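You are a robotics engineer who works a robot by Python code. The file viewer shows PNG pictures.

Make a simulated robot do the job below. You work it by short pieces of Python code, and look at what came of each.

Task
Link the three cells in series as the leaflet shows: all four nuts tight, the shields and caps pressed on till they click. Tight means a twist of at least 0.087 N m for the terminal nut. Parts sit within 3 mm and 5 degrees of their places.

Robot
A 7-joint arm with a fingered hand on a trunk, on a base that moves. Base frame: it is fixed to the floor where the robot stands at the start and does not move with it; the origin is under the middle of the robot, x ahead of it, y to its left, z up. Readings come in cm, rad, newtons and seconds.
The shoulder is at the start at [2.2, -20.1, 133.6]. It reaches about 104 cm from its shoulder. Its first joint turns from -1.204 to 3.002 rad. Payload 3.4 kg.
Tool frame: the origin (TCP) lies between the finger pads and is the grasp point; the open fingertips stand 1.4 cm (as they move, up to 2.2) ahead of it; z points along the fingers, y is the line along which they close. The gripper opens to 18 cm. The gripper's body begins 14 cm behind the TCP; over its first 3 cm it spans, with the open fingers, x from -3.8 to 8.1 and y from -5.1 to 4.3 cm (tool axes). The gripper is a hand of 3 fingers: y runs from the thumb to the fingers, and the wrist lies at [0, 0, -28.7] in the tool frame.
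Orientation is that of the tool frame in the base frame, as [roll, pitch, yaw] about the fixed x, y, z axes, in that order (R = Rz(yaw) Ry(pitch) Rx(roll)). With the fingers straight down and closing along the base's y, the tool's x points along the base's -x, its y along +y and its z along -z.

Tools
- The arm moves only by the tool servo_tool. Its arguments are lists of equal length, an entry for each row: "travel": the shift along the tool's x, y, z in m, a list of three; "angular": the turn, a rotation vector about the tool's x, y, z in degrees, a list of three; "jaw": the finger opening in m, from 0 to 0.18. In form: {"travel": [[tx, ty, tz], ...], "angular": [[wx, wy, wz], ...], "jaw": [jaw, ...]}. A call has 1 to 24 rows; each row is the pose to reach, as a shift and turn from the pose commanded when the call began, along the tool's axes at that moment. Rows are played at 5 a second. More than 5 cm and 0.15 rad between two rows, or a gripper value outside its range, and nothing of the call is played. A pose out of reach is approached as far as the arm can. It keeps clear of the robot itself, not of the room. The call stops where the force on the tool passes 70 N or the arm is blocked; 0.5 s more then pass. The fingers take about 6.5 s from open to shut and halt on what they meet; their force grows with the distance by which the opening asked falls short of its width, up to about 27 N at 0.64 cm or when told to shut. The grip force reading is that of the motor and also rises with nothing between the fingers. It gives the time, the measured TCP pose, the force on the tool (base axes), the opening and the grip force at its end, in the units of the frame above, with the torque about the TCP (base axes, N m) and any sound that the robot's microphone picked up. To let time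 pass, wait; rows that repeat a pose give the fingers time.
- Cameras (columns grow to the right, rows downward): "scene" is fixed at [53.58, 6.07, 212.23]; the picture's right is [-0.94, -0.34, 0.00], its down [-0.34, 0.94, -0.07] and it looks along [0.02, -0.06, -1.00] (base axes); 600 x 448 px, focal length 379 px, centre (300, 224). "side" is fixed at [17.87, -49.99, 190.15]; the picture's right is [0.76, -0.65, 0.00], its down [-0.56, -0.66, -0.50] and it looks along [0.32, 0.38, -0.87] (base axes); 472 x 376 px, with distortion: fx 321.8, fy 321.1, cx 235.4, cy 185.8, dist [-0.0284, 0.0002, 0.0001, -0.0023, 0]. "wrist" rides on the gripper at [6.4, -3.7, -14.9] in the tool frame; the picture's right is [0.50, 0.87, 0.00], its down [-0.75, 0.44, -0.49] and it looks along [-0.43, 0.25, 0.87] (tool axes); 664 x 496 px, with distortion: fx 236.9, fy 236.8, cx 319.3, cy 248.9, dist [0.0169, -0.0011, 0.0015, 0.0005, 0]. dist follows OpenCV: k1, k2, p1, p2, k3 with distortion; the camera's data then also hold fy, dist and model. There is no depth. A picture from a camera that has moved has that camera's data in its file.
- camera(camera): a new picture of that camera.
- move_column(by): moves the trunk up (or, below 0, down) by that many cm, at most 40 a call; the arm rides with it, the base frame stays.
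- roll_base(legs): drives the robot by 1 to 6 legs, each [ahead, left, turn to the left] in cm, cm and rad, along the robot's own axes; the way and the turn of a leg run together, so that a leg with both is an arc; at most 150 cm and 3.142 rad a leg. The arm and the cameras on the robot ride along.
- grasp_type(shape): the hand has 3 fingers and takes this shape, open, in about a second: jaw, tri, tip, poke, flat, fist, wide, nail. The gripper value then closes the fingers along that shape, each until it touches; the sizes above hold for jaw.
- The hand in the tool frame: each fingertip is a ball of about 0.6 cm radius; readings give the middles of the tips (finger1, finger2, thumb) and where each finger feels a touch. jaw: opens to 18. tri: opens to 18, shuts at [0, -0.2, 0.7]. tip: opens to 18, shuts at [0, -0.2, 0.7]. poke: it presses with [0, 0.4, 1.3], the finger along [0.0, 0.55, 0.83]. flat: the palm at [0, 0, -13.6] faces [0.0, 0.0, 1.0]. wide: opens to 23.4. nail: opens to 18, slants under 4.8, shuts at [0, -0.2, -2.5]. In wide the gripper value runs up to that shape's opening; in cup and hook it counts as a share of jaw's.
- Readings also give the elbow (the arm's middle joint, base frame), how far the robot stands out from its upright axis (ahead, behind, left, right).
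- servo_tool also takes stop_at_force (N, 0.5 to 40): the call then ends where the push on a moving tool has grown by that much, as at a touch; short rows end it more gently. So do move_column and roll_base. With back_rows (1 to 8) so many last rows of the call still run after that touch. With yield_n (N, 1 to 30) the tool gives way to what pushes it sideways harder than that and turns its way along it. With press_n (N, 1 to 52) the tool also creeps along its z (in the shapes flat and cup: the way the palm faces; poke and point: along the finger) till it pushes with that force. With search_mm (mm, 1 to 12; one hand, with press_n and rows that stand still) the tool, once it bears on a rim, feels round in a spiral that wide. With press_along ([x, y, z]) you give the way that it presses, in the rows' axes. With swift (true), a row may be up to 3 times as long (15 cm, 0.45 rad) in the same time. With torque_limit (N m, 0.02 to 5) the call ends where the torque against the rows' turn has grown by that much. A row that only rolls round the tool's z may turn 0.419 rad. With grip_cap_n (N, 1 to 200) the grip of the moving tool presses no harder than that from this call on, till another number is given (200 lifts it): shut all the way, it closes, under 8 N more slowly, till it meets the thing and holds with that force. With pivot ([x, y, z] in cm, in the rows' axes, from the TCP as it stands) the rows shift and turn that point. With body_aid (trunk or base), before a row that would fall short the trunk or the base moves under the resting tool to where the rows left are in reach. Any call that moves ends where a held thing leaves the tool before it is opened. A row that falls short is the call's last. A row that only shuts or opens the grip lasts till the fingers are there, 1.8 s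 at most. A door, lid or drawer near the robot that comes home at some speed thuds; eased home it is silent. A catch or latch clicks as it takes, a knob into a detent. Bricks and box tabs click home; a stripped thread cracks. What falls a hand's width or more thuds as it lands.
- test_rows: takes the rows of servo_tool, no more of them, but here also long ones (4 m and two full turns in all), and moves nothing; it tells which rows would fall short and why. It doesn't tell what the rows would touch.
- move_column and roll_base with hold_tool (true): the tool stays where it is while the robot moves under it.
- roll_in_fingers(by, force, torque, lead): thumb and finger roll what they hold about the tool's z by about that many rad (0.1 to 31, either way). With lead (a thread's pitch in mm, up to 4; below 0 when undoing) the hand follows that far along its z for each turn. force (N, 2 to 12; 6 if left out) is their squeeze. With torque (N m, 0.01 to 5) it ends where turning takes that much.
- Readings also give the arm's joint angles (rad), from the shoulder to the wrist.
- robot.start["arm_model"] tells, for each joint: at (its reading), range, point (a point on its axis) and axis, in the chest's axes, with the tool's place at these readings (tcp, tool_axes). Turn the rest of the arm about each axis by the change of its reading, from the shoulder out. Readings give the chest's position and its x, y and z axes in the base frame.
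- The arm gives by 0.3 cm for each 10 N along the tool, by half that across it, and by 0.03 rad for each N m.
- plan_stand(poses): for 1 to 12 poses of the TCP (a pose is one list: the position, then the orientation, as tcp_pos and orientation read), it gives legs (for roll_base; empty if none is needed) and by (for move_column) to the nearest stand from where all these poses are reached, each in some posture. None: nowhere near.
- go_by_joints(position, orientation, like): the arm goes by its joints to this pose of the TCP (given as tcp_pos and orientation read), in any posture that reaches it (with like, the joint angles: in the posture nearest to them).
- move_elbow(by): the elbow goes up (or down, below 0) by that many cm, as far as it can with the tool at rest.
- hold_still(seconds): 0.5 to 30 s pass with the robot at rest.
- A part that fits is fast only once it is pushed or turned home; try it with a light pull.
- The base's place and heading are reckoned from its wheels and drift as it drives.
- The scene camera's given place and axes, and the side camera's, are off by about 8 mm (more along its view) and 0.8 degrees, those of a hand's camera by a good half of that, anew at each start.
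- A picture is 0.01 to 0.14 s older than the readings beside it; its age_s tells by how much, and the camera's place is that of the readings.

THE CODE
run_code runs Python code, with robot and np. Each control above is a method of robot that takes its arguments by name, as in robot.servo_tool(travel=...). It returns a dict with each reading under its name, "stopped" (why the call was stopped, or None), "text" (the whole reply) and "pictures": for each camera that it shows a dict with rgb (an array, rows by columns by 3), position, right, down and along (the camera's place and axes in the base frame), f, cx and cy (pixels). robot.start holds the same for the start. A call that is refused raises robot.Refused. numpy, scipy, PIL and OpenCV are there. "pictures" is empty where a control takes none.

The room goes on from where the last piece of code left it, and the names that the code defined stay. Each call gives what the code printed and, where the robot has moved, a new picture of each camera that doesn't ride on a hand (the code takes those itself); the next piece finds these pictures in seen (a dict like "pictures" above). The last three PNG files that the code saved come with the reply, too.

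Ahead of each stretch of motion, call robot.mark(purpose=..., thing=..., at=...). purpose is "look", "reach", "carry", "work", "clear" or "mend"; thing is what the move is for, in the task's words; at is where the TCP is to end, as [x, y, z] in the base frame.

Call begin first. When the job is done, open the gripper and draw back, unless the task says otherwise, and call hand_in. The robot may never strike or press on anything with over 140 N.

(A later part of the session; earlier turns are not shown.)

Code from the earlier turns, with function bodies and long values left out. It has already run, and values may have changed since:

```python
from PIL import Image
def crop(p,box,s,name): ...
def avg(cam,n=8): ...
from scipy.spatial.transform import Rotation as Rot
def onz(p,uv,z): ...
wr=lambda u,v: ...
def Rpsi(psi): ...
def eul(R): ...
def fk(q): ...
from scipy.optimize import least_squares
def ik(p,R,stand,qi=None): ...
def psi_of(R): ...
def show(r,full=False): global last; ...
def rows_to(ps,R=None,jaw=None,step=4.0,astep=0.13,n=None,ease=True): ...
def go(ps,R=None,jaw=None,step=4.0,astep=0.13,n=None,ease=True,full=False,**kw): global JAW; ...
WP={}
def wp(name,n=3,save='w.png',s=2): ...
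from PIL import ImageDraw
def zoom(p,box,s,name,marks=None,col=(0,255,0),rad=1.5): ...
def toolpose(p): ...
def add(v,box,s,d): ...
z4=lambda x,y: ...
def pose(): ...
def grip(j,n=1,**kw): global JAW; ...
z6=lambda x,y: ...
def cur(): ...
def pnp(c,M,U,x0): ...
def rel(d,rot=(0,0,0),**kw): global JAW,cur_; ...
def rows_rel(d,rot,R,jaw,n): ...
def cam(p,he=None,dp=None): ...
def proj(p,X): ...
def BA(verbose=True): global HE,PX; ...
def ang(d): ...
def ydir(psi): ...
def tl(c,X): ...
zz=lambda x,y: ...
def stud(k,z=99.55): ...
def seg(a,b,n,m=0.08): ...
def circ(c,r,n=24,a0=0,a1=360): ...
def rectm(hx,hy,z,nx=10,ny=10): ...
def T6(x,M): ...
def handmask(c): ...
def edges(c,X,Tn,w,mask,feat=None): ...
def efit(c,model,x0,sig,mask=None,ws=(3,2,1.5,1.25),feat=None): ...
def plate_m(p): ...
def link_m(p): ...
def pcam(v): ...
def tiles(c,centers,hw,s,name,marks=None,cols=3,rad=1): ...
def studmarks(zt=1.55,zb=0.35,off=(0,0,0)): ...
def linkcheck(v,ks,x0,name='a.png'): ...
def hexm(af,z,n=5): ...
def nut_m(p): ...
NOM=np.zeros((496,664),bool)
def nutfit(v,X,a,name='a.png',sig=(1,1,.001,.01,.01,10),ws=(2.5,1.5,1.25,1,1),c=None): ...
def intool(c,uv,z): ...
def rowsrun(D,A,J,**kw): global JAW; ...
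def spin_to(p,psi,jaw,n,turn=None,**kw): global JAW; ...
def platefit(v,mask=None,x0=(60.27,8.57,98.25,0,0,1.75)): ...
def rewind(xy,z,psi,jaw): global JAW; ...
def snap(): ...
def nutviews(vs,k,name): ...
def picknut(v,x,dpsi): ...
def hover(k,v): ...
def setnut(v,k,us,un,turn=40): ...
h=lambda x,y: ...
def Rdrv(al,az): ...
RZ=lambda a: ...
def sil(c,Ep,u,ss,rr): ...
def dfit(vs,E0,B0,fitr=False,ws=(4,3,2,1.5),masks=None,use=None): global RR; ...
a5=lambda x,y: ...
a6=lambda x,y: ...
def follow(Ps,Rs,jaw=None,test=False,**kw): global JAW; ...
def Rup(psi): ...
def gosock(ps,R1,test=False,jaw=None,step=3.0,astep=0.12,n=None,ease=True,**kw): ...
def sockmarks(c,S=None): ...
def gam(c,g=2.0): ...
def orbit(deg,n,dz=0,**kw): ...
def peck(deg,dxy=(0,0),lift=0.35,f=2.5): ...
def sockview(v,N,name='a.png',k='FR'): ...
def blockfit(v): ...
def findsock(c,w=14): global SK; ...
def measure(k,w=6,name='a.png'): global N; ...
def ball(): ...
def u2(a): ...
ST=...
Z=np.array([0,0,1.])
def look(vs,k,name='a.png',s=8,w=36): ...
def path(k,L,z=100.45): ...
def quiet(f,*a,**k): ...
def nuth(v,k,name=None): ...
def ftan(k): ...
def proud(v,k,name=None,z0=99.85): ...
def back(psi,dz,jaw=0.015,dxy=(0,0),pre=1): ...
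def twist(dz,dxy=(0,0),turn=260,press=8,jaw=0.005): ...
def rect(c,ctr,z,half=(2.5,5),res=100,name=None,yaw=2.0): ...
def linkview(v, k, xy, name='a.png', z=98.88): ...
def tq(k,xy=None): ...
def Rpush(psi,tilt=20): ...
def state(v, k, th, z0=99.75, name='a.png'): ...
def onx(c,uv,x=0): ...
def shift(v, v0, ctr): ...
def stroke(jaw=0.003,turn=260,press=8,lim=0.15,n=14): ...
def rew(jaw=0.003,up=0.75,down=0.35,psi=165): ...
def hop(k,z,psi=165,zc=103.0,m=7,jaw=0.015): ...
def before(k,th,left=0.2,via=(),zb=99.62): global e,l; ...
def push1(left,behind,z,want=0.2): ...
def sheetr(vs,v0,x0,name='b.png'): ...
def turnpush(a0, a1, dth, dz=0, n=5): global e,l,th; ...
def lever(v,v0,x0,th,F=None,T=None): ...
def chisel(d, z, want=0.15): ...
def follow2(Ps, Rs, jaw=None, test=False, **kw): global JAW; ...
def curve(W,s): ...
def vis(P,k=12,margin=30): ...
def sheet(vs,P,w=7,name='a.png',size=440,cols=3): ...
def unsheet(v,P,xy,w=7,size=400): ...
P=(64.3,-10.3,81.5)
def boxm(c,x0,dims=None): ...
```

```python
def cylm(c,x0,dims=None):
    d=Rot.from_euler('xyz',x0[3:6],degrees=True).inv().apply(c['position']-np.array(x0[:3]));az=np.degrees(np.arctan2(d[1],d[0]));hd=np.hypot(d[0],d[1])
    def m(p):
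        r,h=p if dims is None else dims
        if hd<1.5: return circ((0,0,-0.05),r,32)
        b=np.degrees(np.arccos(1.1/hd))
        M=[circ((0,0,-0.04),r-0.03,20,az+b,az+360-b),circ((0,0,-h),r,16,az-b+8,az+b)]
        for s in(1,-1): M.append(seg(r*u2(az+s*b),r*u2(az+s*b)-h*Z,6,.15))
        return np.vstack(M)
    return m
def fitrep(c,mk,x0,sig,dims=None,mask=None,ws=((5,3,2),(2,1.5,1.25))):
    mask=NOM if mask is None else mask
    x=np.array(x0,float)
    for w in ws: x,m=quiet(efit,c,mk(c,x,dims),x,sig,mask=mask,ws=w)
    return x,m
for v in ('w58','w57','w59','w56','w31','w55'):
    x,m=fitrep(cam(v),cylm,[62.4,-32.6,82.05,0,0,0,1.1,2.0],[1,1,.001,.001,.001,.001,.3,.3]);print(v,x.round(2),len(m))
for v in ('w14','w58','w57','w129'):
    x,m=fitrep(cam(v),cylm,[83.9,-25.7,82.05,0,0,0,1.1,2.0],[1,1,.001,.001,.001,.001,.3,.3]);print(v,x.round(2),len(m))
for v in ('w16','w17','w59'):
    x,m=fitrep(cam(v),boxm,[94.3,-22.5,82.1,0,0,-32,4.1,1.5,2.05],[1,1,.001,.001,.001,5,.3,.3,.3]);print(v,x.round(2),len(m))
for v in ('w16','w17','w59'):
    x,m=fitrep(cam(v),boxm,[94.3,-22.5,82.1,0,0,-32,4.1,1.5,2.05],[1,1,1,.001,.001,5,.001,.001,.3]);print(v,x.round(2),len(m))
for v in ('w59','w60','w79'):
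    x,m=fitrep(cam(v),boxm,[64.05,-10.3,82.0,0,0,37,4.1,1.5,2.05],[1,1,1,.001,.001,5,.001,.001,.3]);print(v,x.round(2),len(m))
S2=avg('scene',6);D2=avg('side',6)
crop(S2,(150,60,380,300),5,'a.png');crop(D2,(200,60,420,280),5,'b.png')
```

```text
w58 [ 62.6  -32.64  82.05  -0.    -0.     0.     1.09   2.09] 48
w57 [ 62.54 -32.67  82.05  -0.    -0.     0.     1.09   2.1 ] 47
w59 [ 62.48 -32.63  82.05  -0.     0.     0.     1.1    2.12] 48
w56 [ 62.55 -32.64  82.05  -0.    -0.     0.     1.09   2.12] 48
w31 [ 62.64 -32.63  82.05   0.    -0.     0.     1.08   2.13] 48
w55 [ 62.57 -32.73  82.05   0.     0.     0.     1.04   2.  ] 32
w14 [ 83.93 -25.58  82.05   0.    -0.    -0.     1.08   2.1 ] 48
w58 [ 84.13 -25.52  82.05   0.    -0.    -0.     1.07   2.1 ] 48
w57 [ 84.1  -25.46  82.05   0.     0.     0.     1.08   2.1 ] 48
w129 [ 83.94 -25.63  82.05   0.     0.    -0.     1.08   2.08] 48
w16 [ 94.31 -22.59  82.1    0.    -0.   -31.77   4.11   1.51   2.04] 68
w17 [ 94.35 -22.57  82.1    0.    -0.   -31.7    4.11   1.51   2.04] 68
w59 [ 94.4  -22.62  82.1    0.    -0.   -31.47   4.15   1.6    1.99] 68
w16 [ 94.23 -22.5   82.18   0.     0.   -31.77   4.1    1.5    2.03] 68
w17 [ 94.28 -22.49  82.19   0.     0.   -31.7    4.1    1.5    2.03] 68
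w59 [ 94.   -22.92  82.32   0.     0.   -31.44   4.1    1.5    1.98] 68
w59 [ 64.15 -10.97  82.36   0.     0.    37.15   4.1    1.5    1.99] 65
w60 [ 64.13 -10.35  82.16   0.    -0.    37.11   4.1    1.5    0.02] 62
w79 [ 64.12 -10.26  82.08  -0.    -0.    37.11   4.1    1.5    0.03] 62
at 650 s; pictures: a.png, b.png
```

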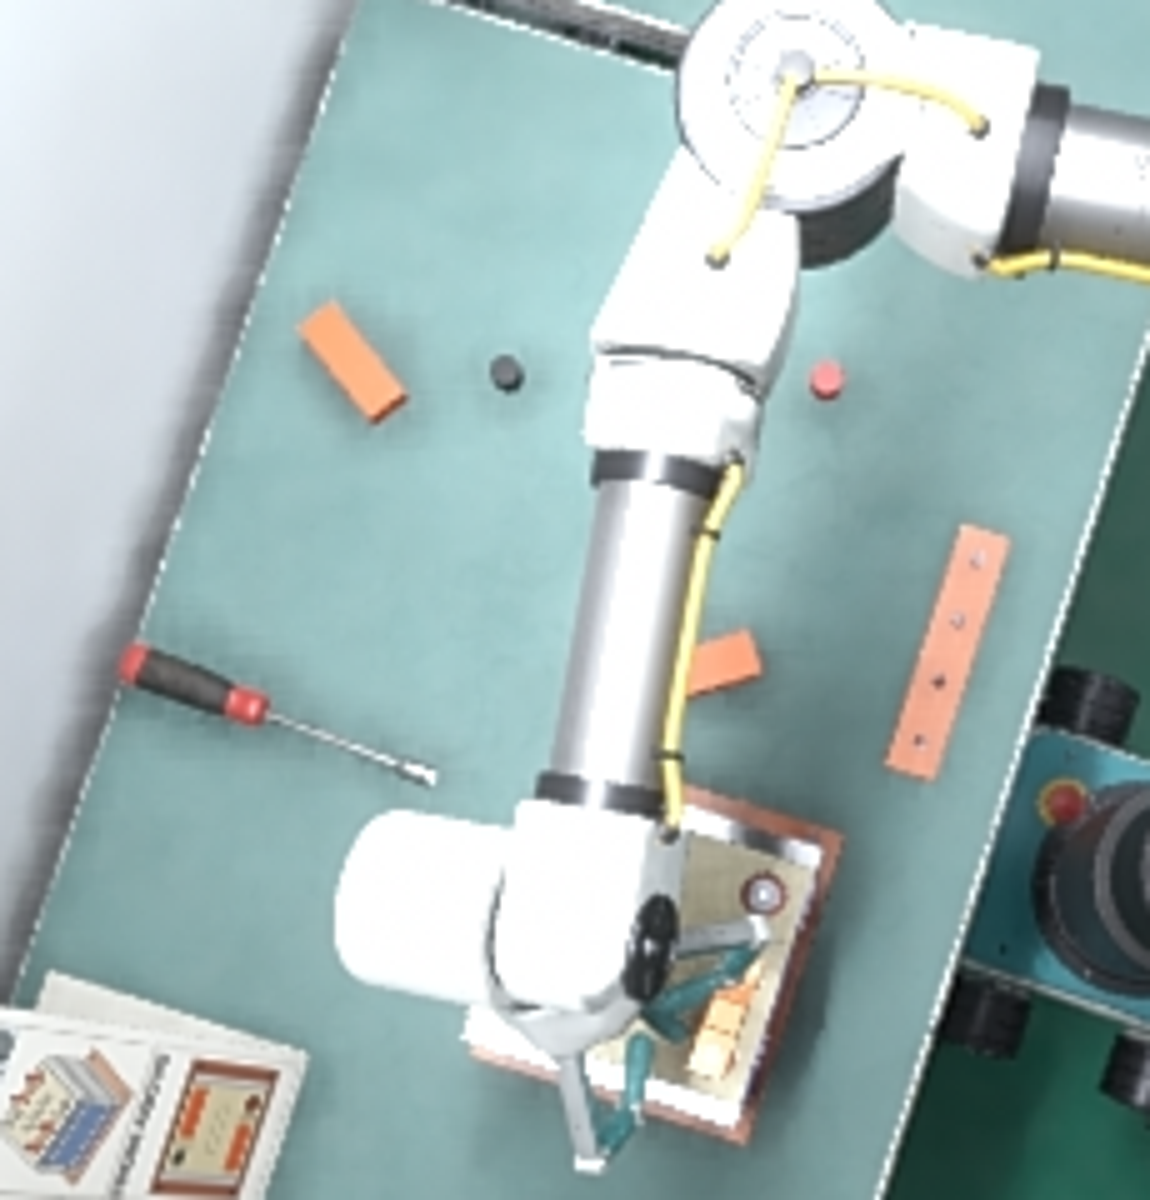

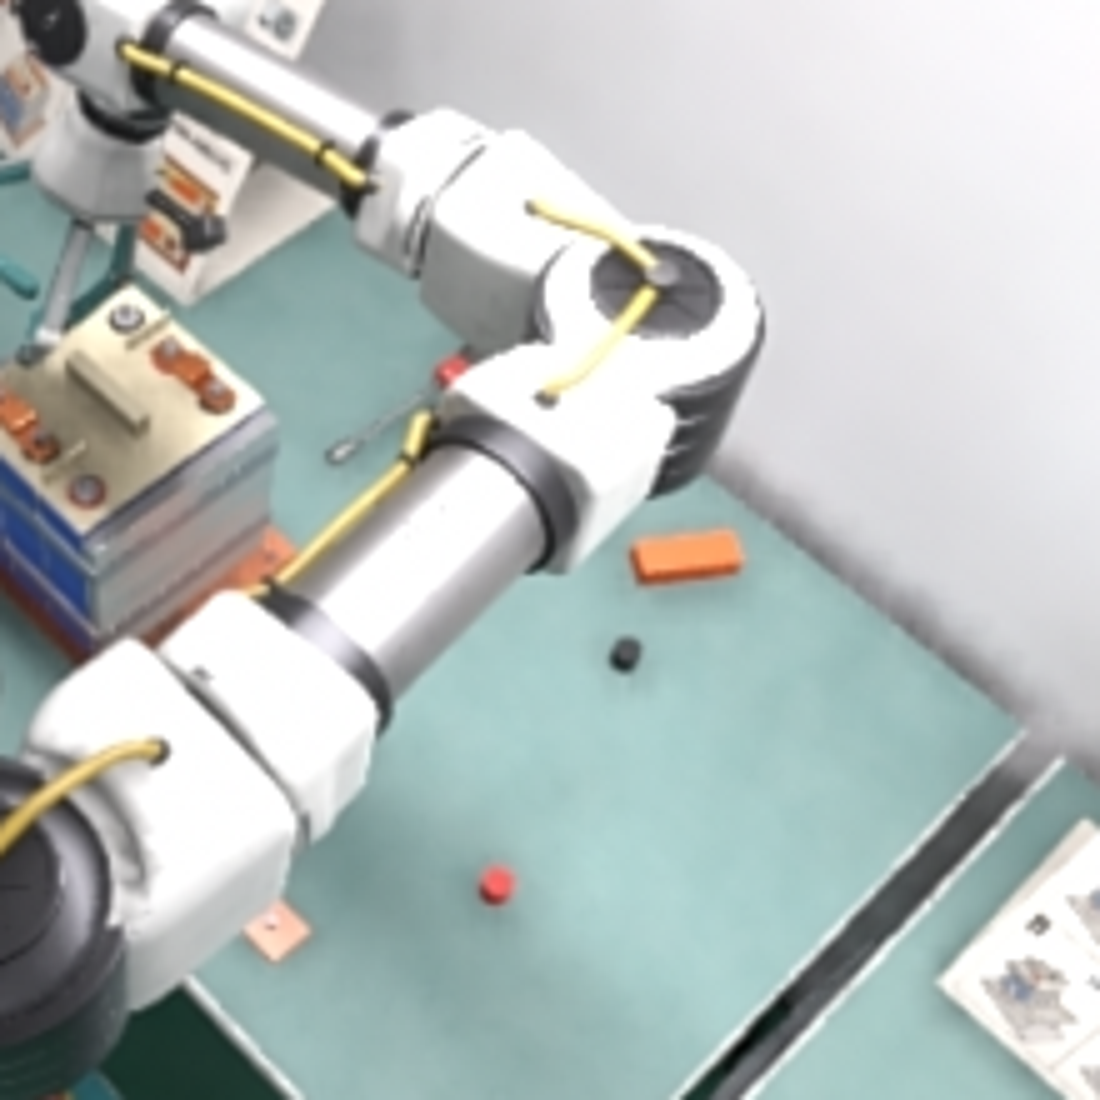

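```python
SH1=np.array([64.08,-10.3,0]);SH2=np.array([94.3,-22.57,0]);RC=np.array([62.56,-32.65,0]);BC=np.array([83.98,-25.58,0]);SD=(4.1,1.5,2.04);CD=(1.09,2.1)
def smooth(n,a=3):
    v=np.minimum(np.minimum(np.arange(1,n+1),np.arange(n,0,-1)),a).astype(float);return np.cumsum(v)/v.sum()
def path(W,R1,n,jaw=None,test=False,a=3,rs=(0,1),**kw):
    t,R=cur();s=smooth(n,a);u=np.linspace(0,1,300);C=curve([t]+list(W),u);L=np.r_[0,np.cumsum(np.linalg.norm(np.diff(C,axis=0),axis=1)+1e-9)]
    Ps=curve([t]+list(W),np.interp(s*L[-1],L,u));rv=Rot.from_matrix(R.T@R1).as_rotvec()
    Rs=[R@Rot.from_rotvec(rv*np.clip((q-rs[0])/(rs[1]-rs[0]),0,1)).as_matrix() for q in s]
    return follow2(Ps,Rs,jaw,test,**kw)
G=SH1+0.7*u2(127.05)
robot.mark(purpose="reach",thing="first shield",at=(G+81.9*Z).round(1).tolist())
path([(57.5,10,105)],Rpsi(68),5,0.0,a=2)
show(robot.grasp_type(shape='jaw'));JAW=0.18
print(path([(61.5,-4,104.5),(63.4,-10.3,99),G+86*Z],Rpsi(37.05),22,0.06,test=True))
path([(61.5,-4,104.5),(63.4,-10.3,99),G+86*Z],Rpsi(37.05),22,0.06)
wp('w186',4);c=cam('w186')
x,m=fitrep(c,boxm,[*SH1[:2],82.12,0,0,37.05],[1,1,.001,.001,.001,5],SD,handmask(c));print(x.round(2),len(m),tl(c,x[:3]))
```

```text
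time: 651.9 | tcp_pos: [57.57, 10.15, 104.99] | orientation: [-3.138, -0.001, -1.958] | ft_force: [1.1, -0.3, -0.2] | torque: [0.02, -0.03, 0.03] | gripper_width: 0.0 | grasp_force: 0.0 | fingertips: [[1.34, 0.82, -4.63], [-1.38, 0.83, -4.67], [0.01, 0.03, 0.74]] | joint angles: [1.759, -0.045, -1.719, 1.979, 1.676, -1.363, -0.752] | joints allow a turn about the tool's z of: [3.84, -2.094]
time: 652.8 | tcp_pos: [57.57, 10.16, 104.98] | orientation: [-3.139, -0.003, -1.956] | ft_force: [-0.6, -0.1, -0.2] | torque: [-0.01, -0.01, -0.02] | gripper_width: 17.6 | grasp_force: 0.0 | fingertips: [[8.2, 4.71, 0.66], [-8.15, 4.62, 0.7], [-0.02, -9.09, 0.86]] | joint angles: [1.758, -0.045, -1.717, 1.979, 1.676, -1.363, -0.754]
every row is in reach
fingertips at the last pose, as now bent (base frame): [[54.4, -11.0, 85.4], [67.5, -1.1, 85.4], [69.3, -17.0, 85.2]]
time: 657.7 | tcp_pos: [63.79, -9.59, 86.15] | orientation: [3.139, -0.004, -2.493] | ft_force: [-0.1, -0.4, 0.1] | torque: [0.03, 0.0, 0.0] | gripper_width: 5.91 | grasp_force: 0.0 | fingertips: [[3.16, 1.85, 0.7], [-3.1, 1.84, 0.62], [-0.03, -3.63, 0.76]] | joint angles: [1.496, 0.407, -2.061, 2.105, 1.222, -1.173, -0.429] | joints allow a turn about the tool's z of: [3.84, -2.618]
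[ 64.04 -10.27  82.12   0.     0.    37.16] 42 [ 0.141 -0.705  3.953]
at 658 s; pictures: scene, side, w.png
```

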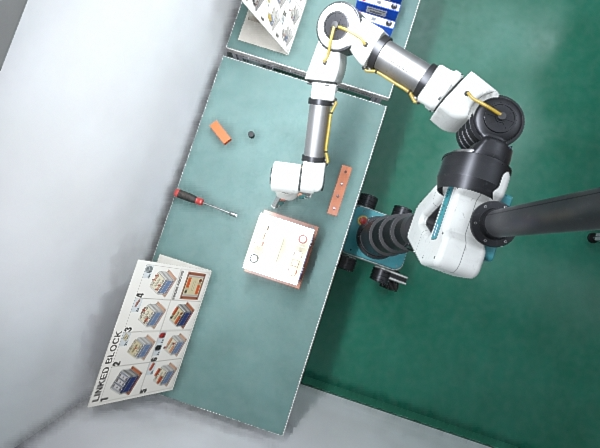

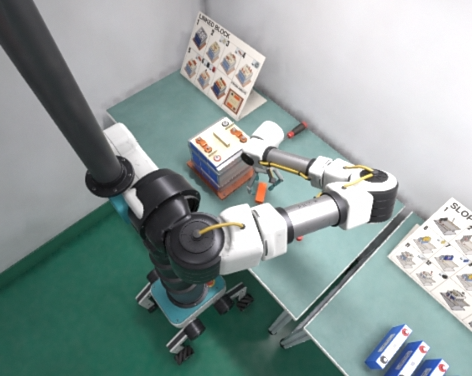

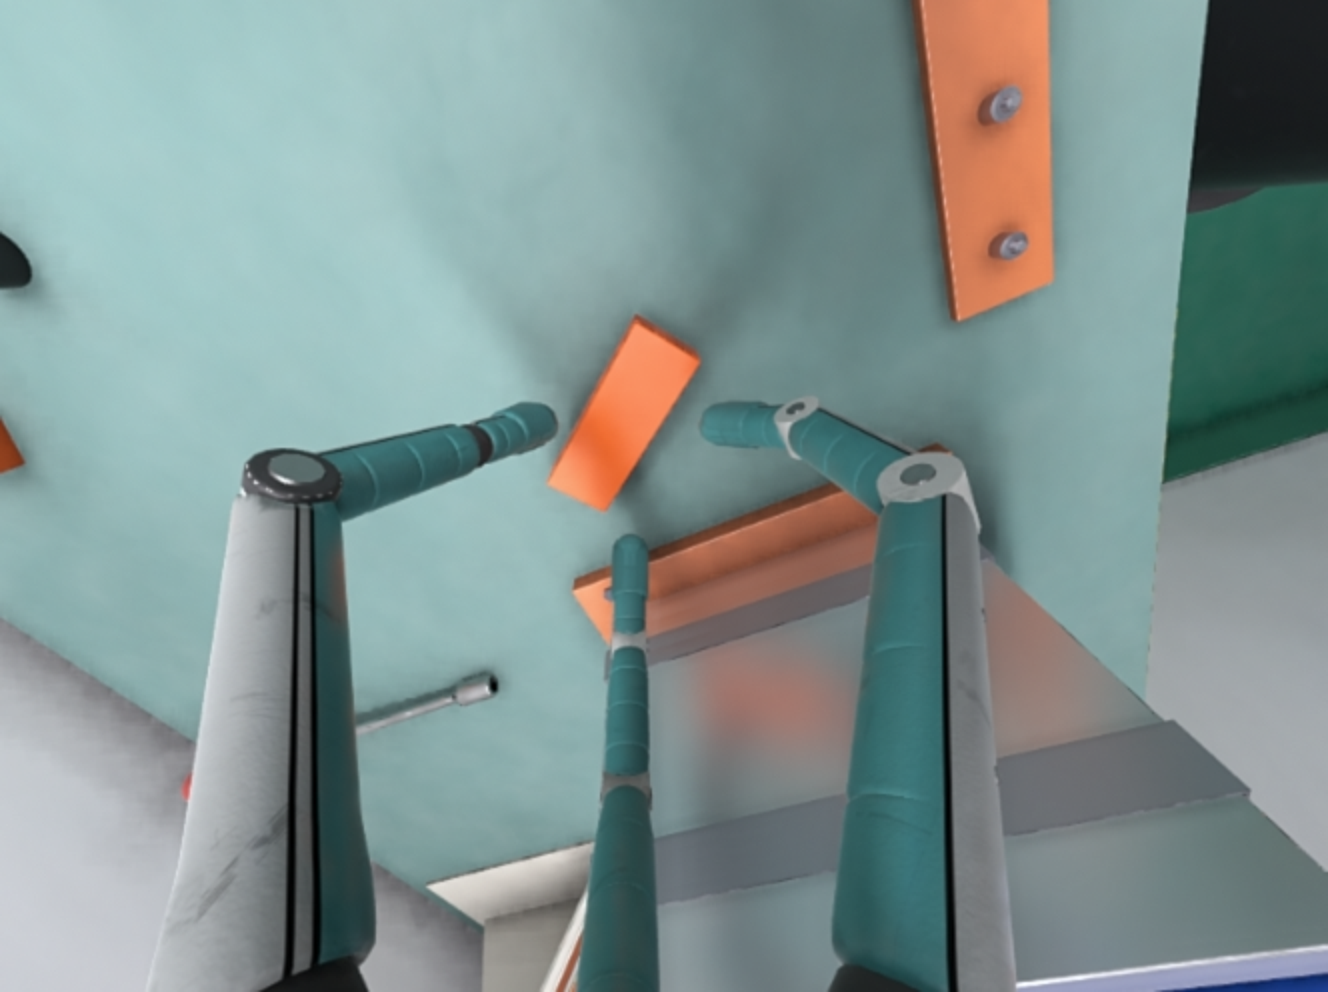

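```python
G=np.array([64.04,-10.27,0])+0.7*u2(127.15)
r=path([G+81.9*Z],Rpsi(37.15),4,0.054,a=2,stop_at_force=8)
if not r['stopped']:
    grip(0.034,2,grip_cap_n=9)
wp('w187',4);c=cam('w187')
x,m=fitrep(c,boxm,[*SH1[:2],82.12,0,0,37.05],[1,1,.3,3,3,5],SD,handmask(c));print(x.round(2),len(m),tl(c,x[:3]))
```

```text
time: 659.8 | tcp_pos: [63.65, -9.97, 82.02] | orientation: [3.139, -0.004, -2.493] | ft_force: [-0.1, 0.6, 0.2] | torque: [-0.03, 0.0, -0.01] | gripper_width: 5.46 | grasp_force: 0.0 | fingertips: [[2.96, 1.71, 0.71], [-2.89, 1.69, 0.74], [-0.08, -3.34, 0.66]] | joint angles: [1.422, 0.394, -2.1, 2.046, 1.145, -1.136, -0.433] | joints allow a turn about the tool's z of: [4.189, -2.793]
time: 661.2 | tcp_pos: [63.63, -9.98, 82.01] | orientation: [3.138, -0.004, -2.493] | ft_force: [0.5, 1.1, 0.1] | mean force: [-0.07, -0.06, 0.12] | torque: [0.02, 0.02, 0.01] | gripper_width: 3.56 | grasp_force: 8.7 | fingertips: [[1.37, 1.17, 0.52], [-1.31, 1.19, 0.53], [0.03, -2.59, 0.72]] | touch: [[1.43, 0.78, 0.49], [-1.34, 0.82, 0.54], [0.02, -2.16, 0.61]] | joint angles: [1.422, 0.394, -2.1, 2.046, 1.143, -1.136, -0.433] | joints allow a turn about the tool's z of: [4.189, -2.793]
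[ 64.2  -10.51  82.26   3.24   0.71  37.46] 50 [-0.095 -0.812 -0.305]
at 661 s; pictures: scene, side, w.png
```

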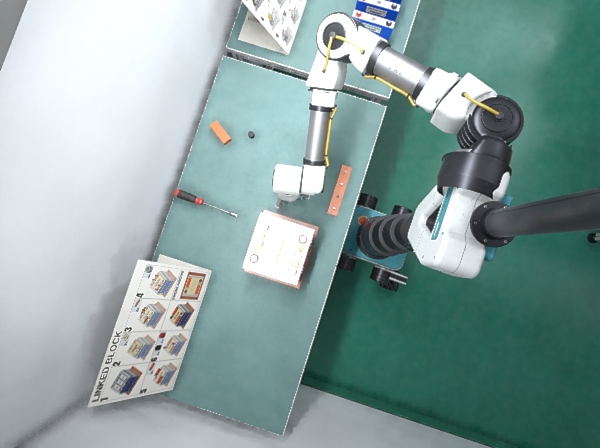

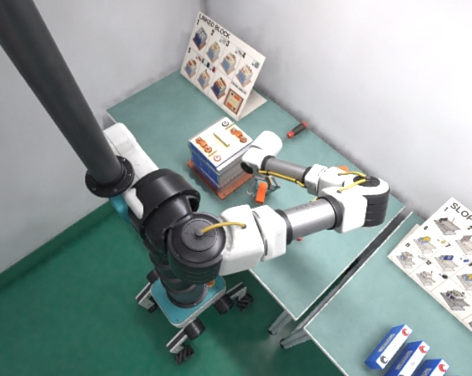

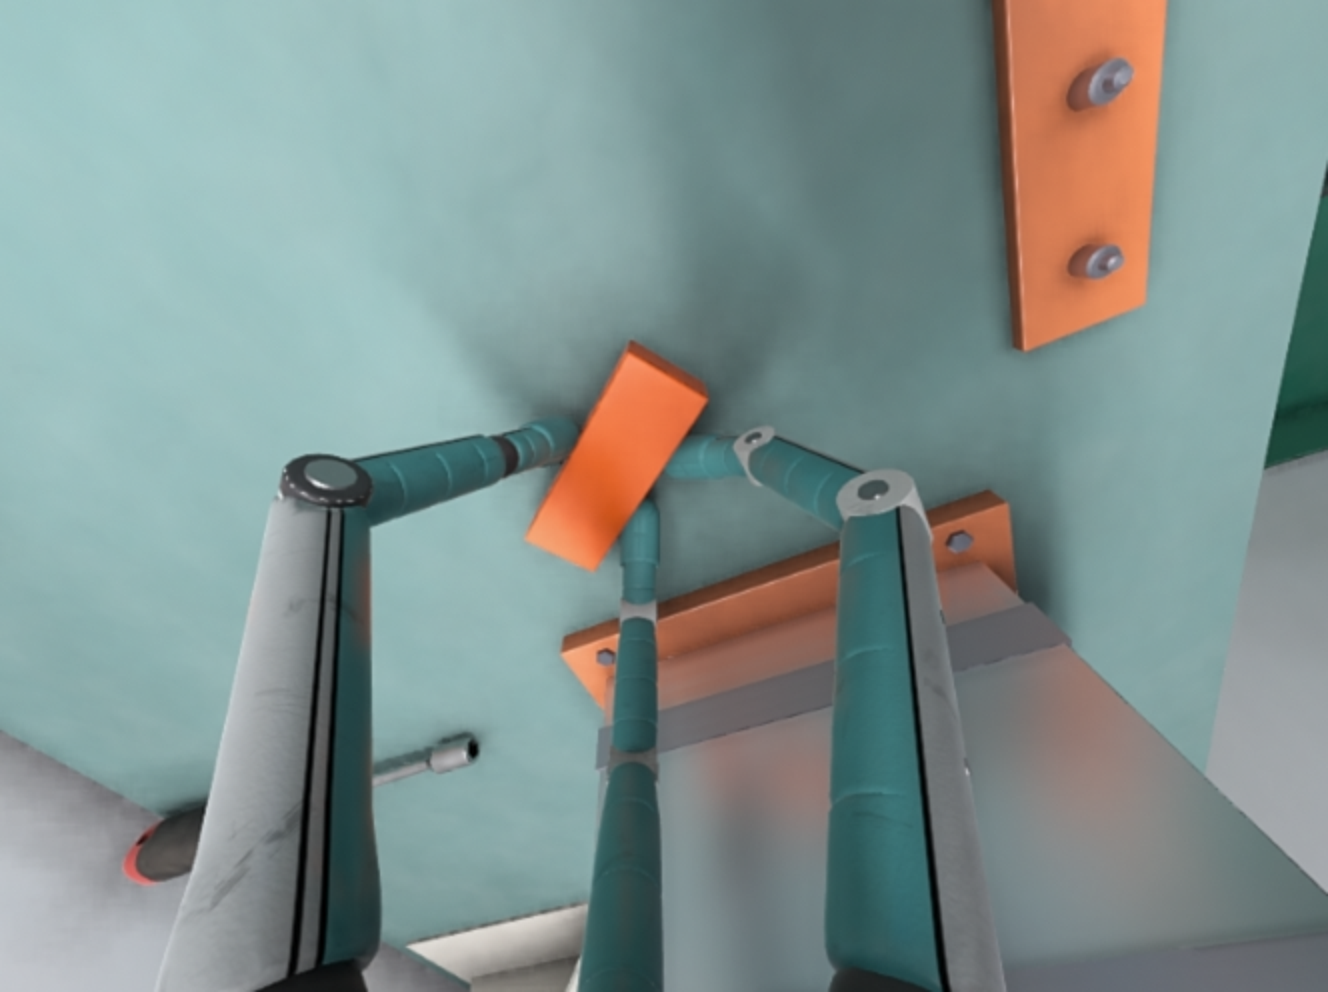

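```python
LN=np.array([53.98,10.87,0]);LF=np.array([66.33,6.3,0])
G=LN+0.75*u2(182)
robot.mark(purpose="carry",thing="first shield",at=(G+100.2*Z).round(1).tolist())
t,R=cur()
W=[t+8*Z,(63,-9,101),(59.5,-2,105.5),(54.5,8.5,105),G+102.8*Z]
print(path(W,Rpsi(91.7),17,test=True))
path(W,Rpsi(91.7),17)
wp('w188',4);c=cam('w188')
def inhand(c,mk,dims,p0,R0_,sig=(.5,.5,.3,5,5,5)):
    x0=np.r_[c['T']+c['RT']@p0,Rot.from_matrix(c['RT']@R0_).as_euler('xyz',degrees=True)]
    x,m=fitrep(c,mk,x0,sig,dims,handmask(c));return x,m,tl(c,x[:3]),c['RT'].T@Rot.from_euler('xyz',x[3:6],degrees=True).as_matrix()
c0=cam('w187');pI=tl(c0,x[:3]);RI=c0['RT'].T@Rot.from_euler('xyz',x[3:6],degrees=True).as_matrix()
x,m,pI,RI=inhand(c,boxm,SD,pI,RI);print(x.round(2),pI)
xp,mp=platefit('w188')
zoom(c,(200,120,440,330),5,'a.png',np.vstack([m,mp]))
```

```text
every row is in reach
fingertips at the last pose, as now bent (base frame): [[52.0, 9.6, 102.2], [51.9, 12.2, 102.1], [55.8, 11.0, 102.0]]
time: 665.2 | tcp_pos: [53.2, 11.02, 102.71] | orientation: [-3.135, -0.003, -1.543] | ft_force: [0.4, 0.6, 0.3] | torque: [0.0, 0.02, -0.02] | gripper_width: 3.59 | grasp_force: 8.1 | fingertips: [[1.34, 1.34, 0.53], [-1.26, 1.31, 0.5], [0.03, -2.59, 0.72]] | touch: [[1.27, 0.78, 0.54], [-1.18, 0.88, 0.47], [0.01, -2.23, 0.7]] | joint angles: [1.765, -0.106, -1.759, 2.047, 1.639, -1.309, -1.042] | joints allow a turn about the tool's z of: [4.014, -1.92]
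[ 53.88  11.14 103.11   3.69   1.65  92.11] [-0.076 -0.809 -0.394]
fit [60.219  8.527 98.217  0.049  0.189  1.953] n 97 med 0.13
at 665 s; pictures: scene, side, w.png, a.png
```

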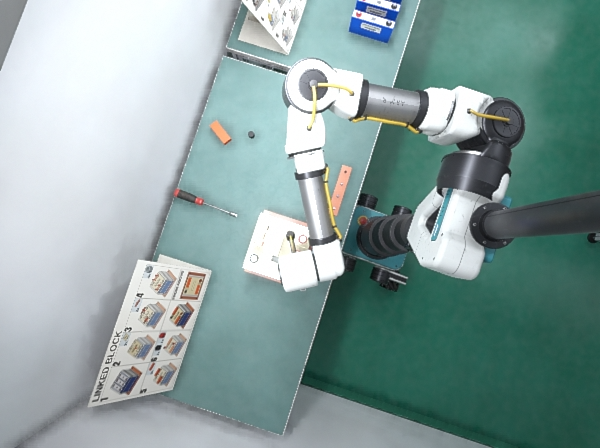

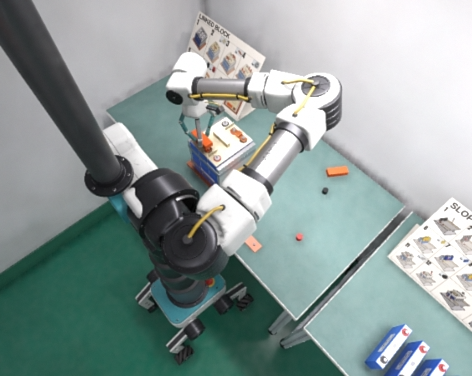

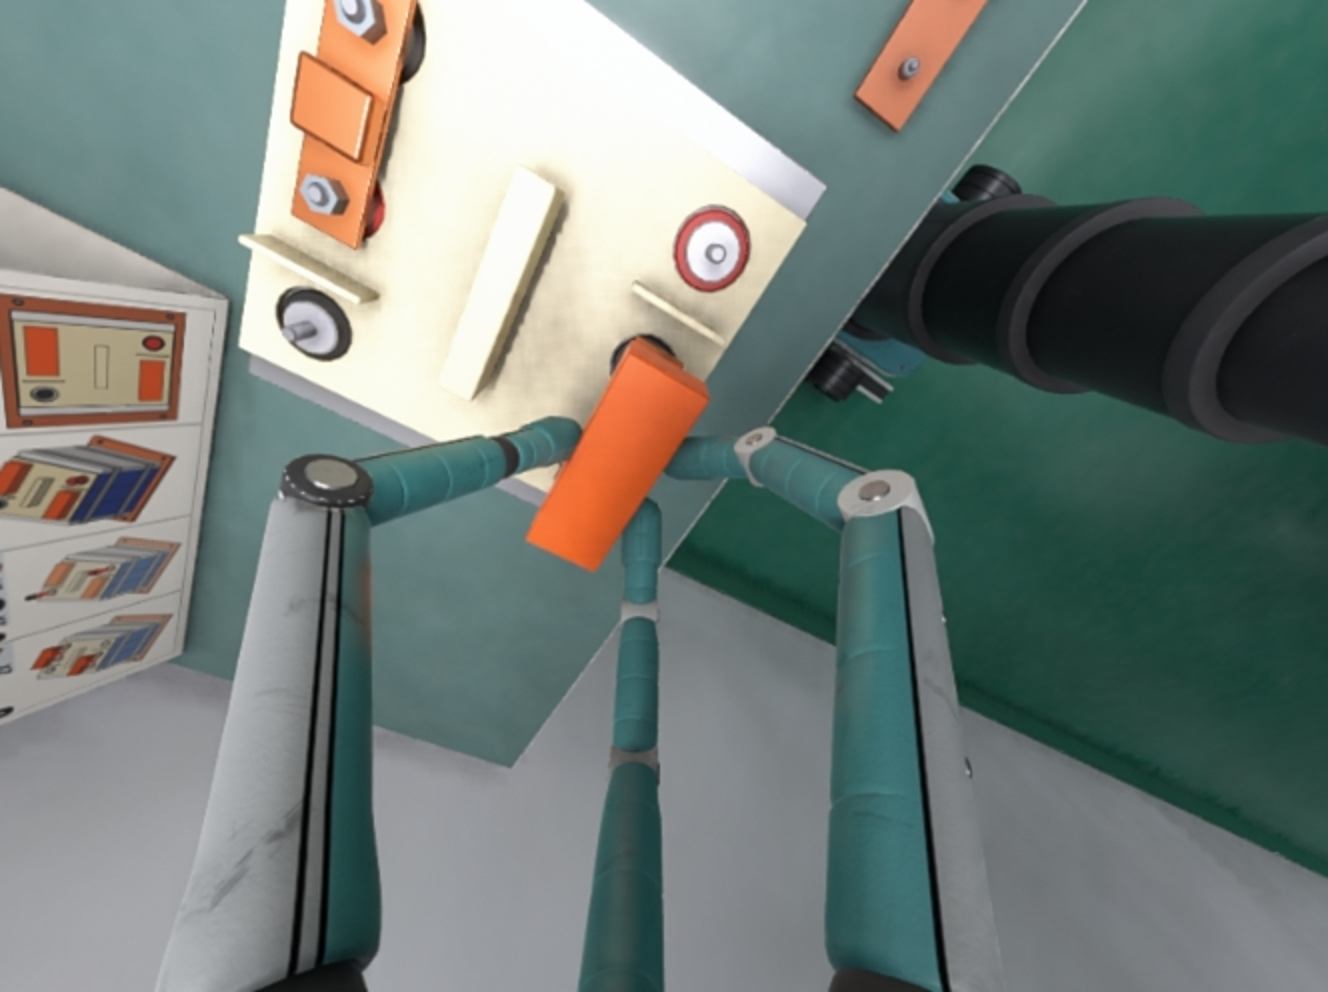

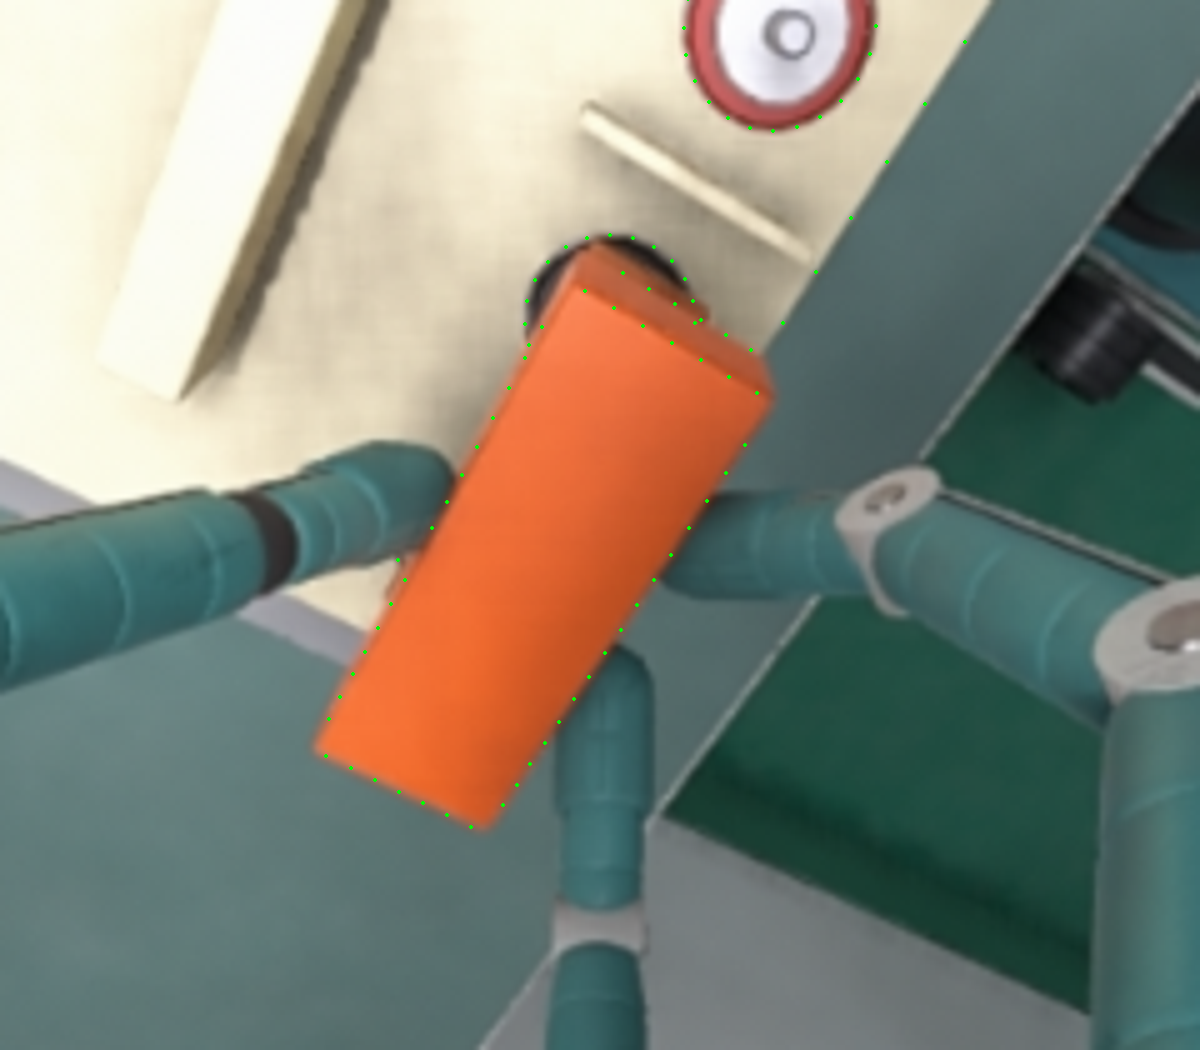

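```python
def studfit(c,k,mask=None):
    S=ST[k];mask=handmask(c) if mask is None else mask;sg=[1,1,.0001,.001,.001,.001]
    x1,m1=quiet(efit,c,lambda p:circ((0,0,0),1.0,28),[S[0],S[1],98.65,0,0,0],sg,mask=mask,ws=(2,1.5,1.25,1))
    x2,m2=quiet(efit,c,lambda p:circ((0,0,0),p[0],28),[x1[0],x1[1],98.27,0,0,0,1.4],sg+[.1],mask=mask,ws=(2,1.5,1.25,1))
    print(k,'disk',(x1[:2]-S[:2]).round(2),len(m1),'hole',(x2[:2]-S[:2]).round(2),x2[6].round(2),len(m2));return x1,np.vstack([m1,m2])
ms=[studfit(c,k)[1] for k in('NR','FL')]
def wire(x,d=SD):
    a,b,h=d;return T6(x,np.vstack([rectm(a,b,0,16,7),rectm(a,b,-h,16,7)]+[seg((i*a,j*b,0),(i*a,j*b,-h),3,0) for i in(1,-1) for j in(1,-1)])[:,:3])
zoom(c,(250,160,370,295),9,'a.png',proj(c,wire(x)),rad=1.2)
zoom(c,(0,130,125,360),5,'b.png')
```

```text
NR disk [ 0.03 -0.05] 12 hole [ 0.1  -0.03] 1.41 28
FL disk [-0.03 -0.06] 24 hole [ 0.06 -0.07] 1.41 27
at 665 s; pictures: a.png, b.png
```

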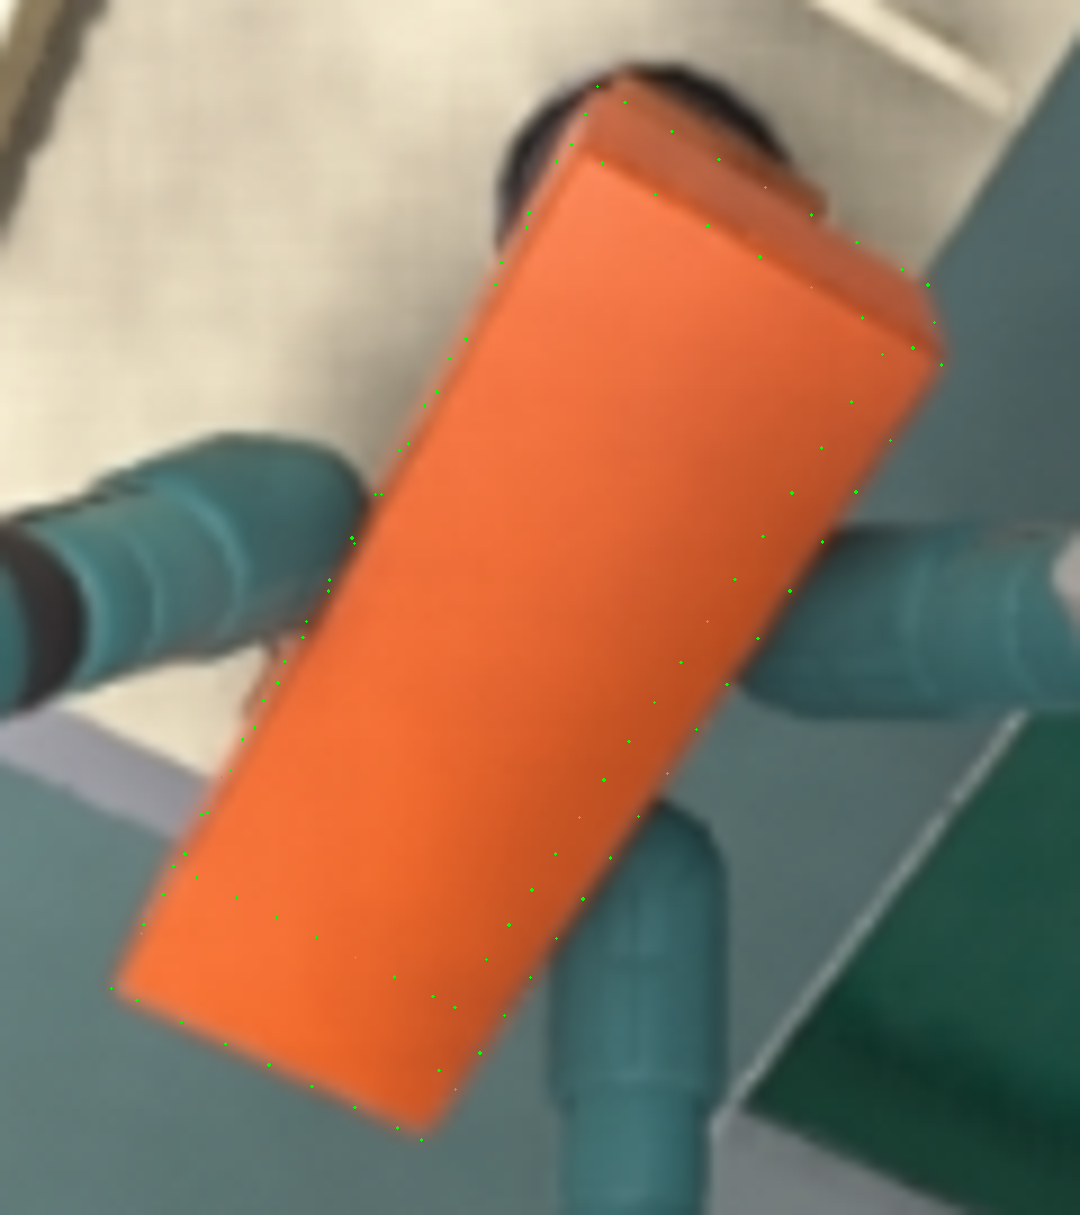

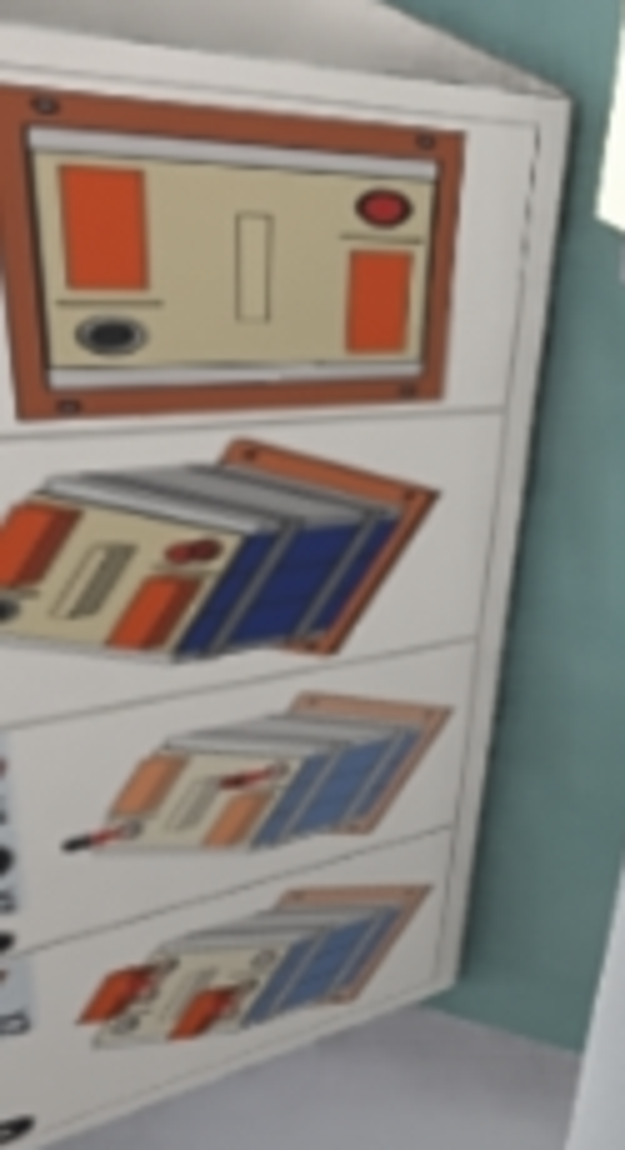

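```python
a,b,h=SD
uv=np.array([(588,150),(946,352),(112,990),(428,1138),(608,66),(920,272)])/9+[250,160]
Mp=np.array([(-a,-b,0),(-a,b,0),(a,-b,0),(a,b,0),(-a,-b,-h),(-a,b,-h)])
print(proj(c,T6(x,Mp)).round(1),uv.round(1))
s=least_squares(lambda y:(proj(c,T6(y,Mp))-uv).ravel(),x);print(s.x.round(2),s.fun.round(2),tl(c,s.x[:3]))
def m2(p): return np.vstack([seg((-a,b,0),(a,b,0),16),seg((a,-b,0),(a,b,0),7),seg((-a,-b,0),(-a,b,0),7),seg((-a,-b,-h),(-a,b,-h),7),seg((-a,b,0),(-a,b,-h),3,.25),seg((-a,-b,-h),(a,-b,-h),16)])
y,m=efit(c,m2,s.x,(.5,.5,.3,5,5,5),ws=(1.25,1,1));print(tl(c,y[:3]),T6(y,np.array([[0,0,-h]])),T6(s.x,np.array([[0,0,-h]])),T6(x,np.array([[0,0,-h]])))
zoom(c,(250,160,370,295),9,'a.png',proj(c,wire(y)),rad=1.2)
```

```text
[[313.5 176.1]
 [354.6 200.5]
 [262.4 269.8]
 [296.8 286.7]
 [316.4 169.6]
 [353.1 191.7]] [[315.3 176.7]
 [355.1 199.1]
 [262.4 270. ]
 [297.6 286.4]
 [317.6 167.3]
 [352.2 190.2]]
[ 53.84  11.06 103.11   0.42   1.1   91.68] [-0.16 -1.08  0.88  0.48  0.11  0.01 -0.14 -0.64 -1.28  1.16  0.57  0.09] [ 0.001 -0.768 -0.399]
fit [ 53.861  11.13  103.112   2.051   1.812  92.221] n 42 med 0.06
[-0.07  -0.791 -0.398] [[ 53.79   11.063 101.074]] [[ 53.826  11.019 101.073]] [[ 53.749  11.073 101.073]]
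at 665 s; pictures: a.png
```

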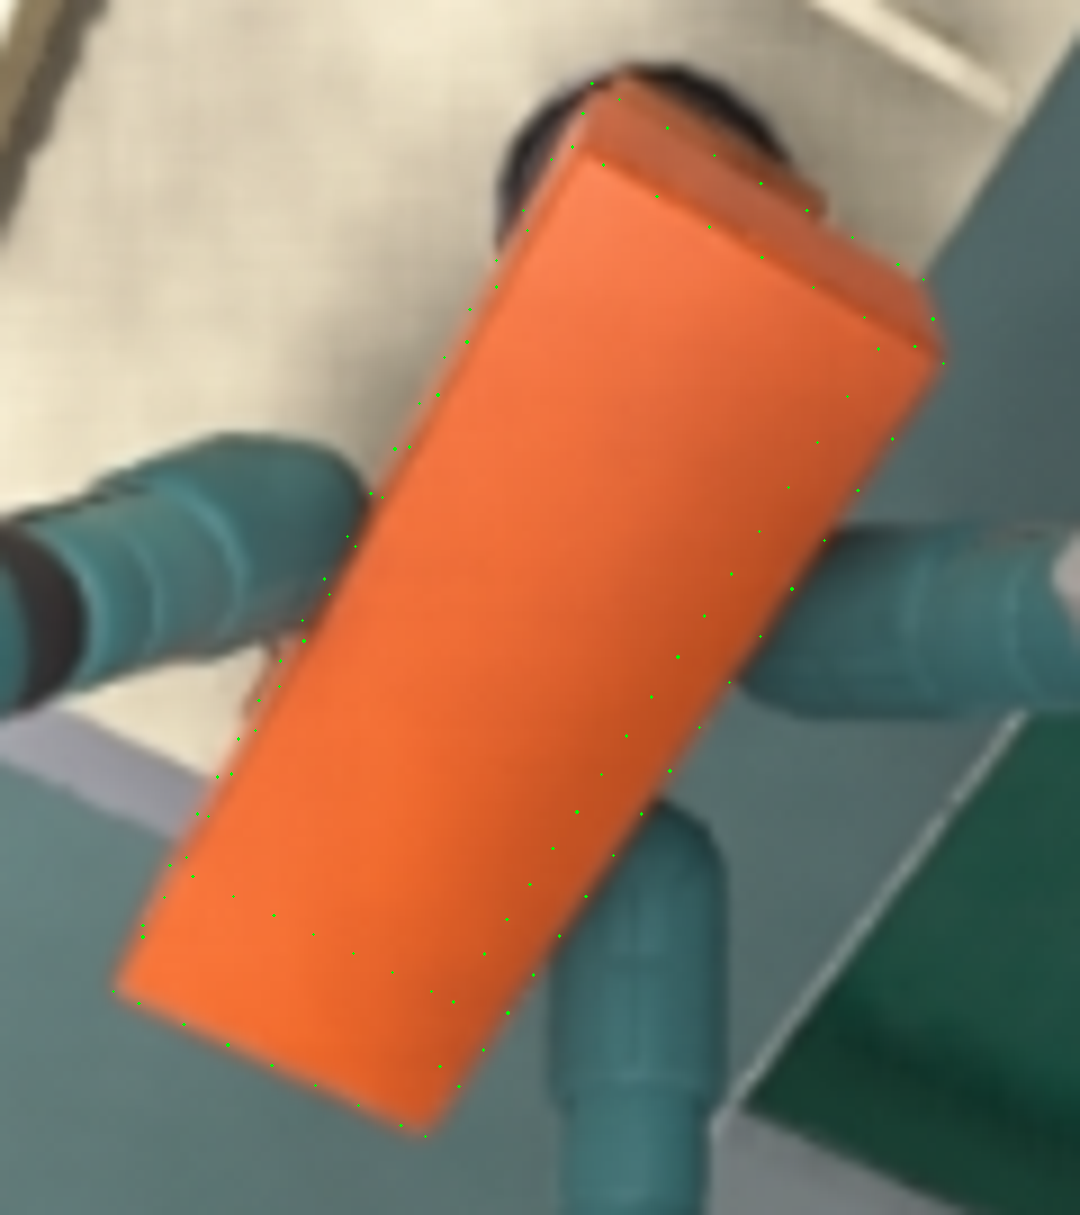

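```python
y=(y+s.x)/2
pI=tl(c,y[:3]);RI=c['RT'].T@Rot.from_euler('xyz',y[3:6],degrees=True).as_matrix()
Rg=RZ(92)@RI.T;Tg=np.array([53.99,10.82,102.2])-Rg@pI;print(Tg,c['T'])
path([Tg],Rg,3,a=2)
wp('w189',4,save=None);c=cam('w189')
x0=np.r_[c['T']+c['RT']@pI,Rot.from_matrix(c['RT']@RI).as_euler('xyz',degrees=True)];print(x0.round(2),T6(x0,np.array([[0,0,-h]])))
y,m=efit(c,m2,x0,(.5,.5,.3,5,5,5),ws=(1.25,1,1));print(tl(c,y[:3]))
ms=[studfit(c,k)[1] for k in('NR','FL')]
zoom(c,(200,120,440,330),5,'a.png',np.vstack([m]+ms))
```

```text
[ 53.223  10.772 101.778] [ 53.075  11.036 102.707]
time: 666.1 | tcp_pos: [53.22, 10.8, 101.8] | orientation: [-3.116, 0.026, -1.543] | ft_force: [-0.7, -0.7, -0.2] | torque: [0.06, 0.01, 0.02] | gripper_width: 3.59 | grasp_force: 8.4 | fingertips: [[1.34, 1.34, 0.53], [-1.26, 1.31, 0.5], [0.03, -2.59, 0.72]] | touch: [[1.3, 0.77, 0.51], [-1.14, 0.87, 0.53], [-0.02, -2.17, 0.71]] | joint angles: [1.754, -0.086, -1.787, 2.086, 1.574, -1.278, -1.012] | joints allow a turn about the tool's z of: [4.014, -1.92]
[ 53.99  10.79 102.17   0.14  -0.21  91.91] [[ 53.981  10.793 100.132]]
fit [ 53.98   10.847 102.109   1.193  -0.267  92.131] n 47 med 0.05
[-0.094 -0.774 -0.335]
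NR disk [ 0.02 -0.04] 14 hole [ 0.08 -0.01] 1.41 28
FL disk [-0.06 -0.06] 27 hole [ 0.04 -0.06] 1.4 27
at 666 s; pictures: scene, side, a.png
```

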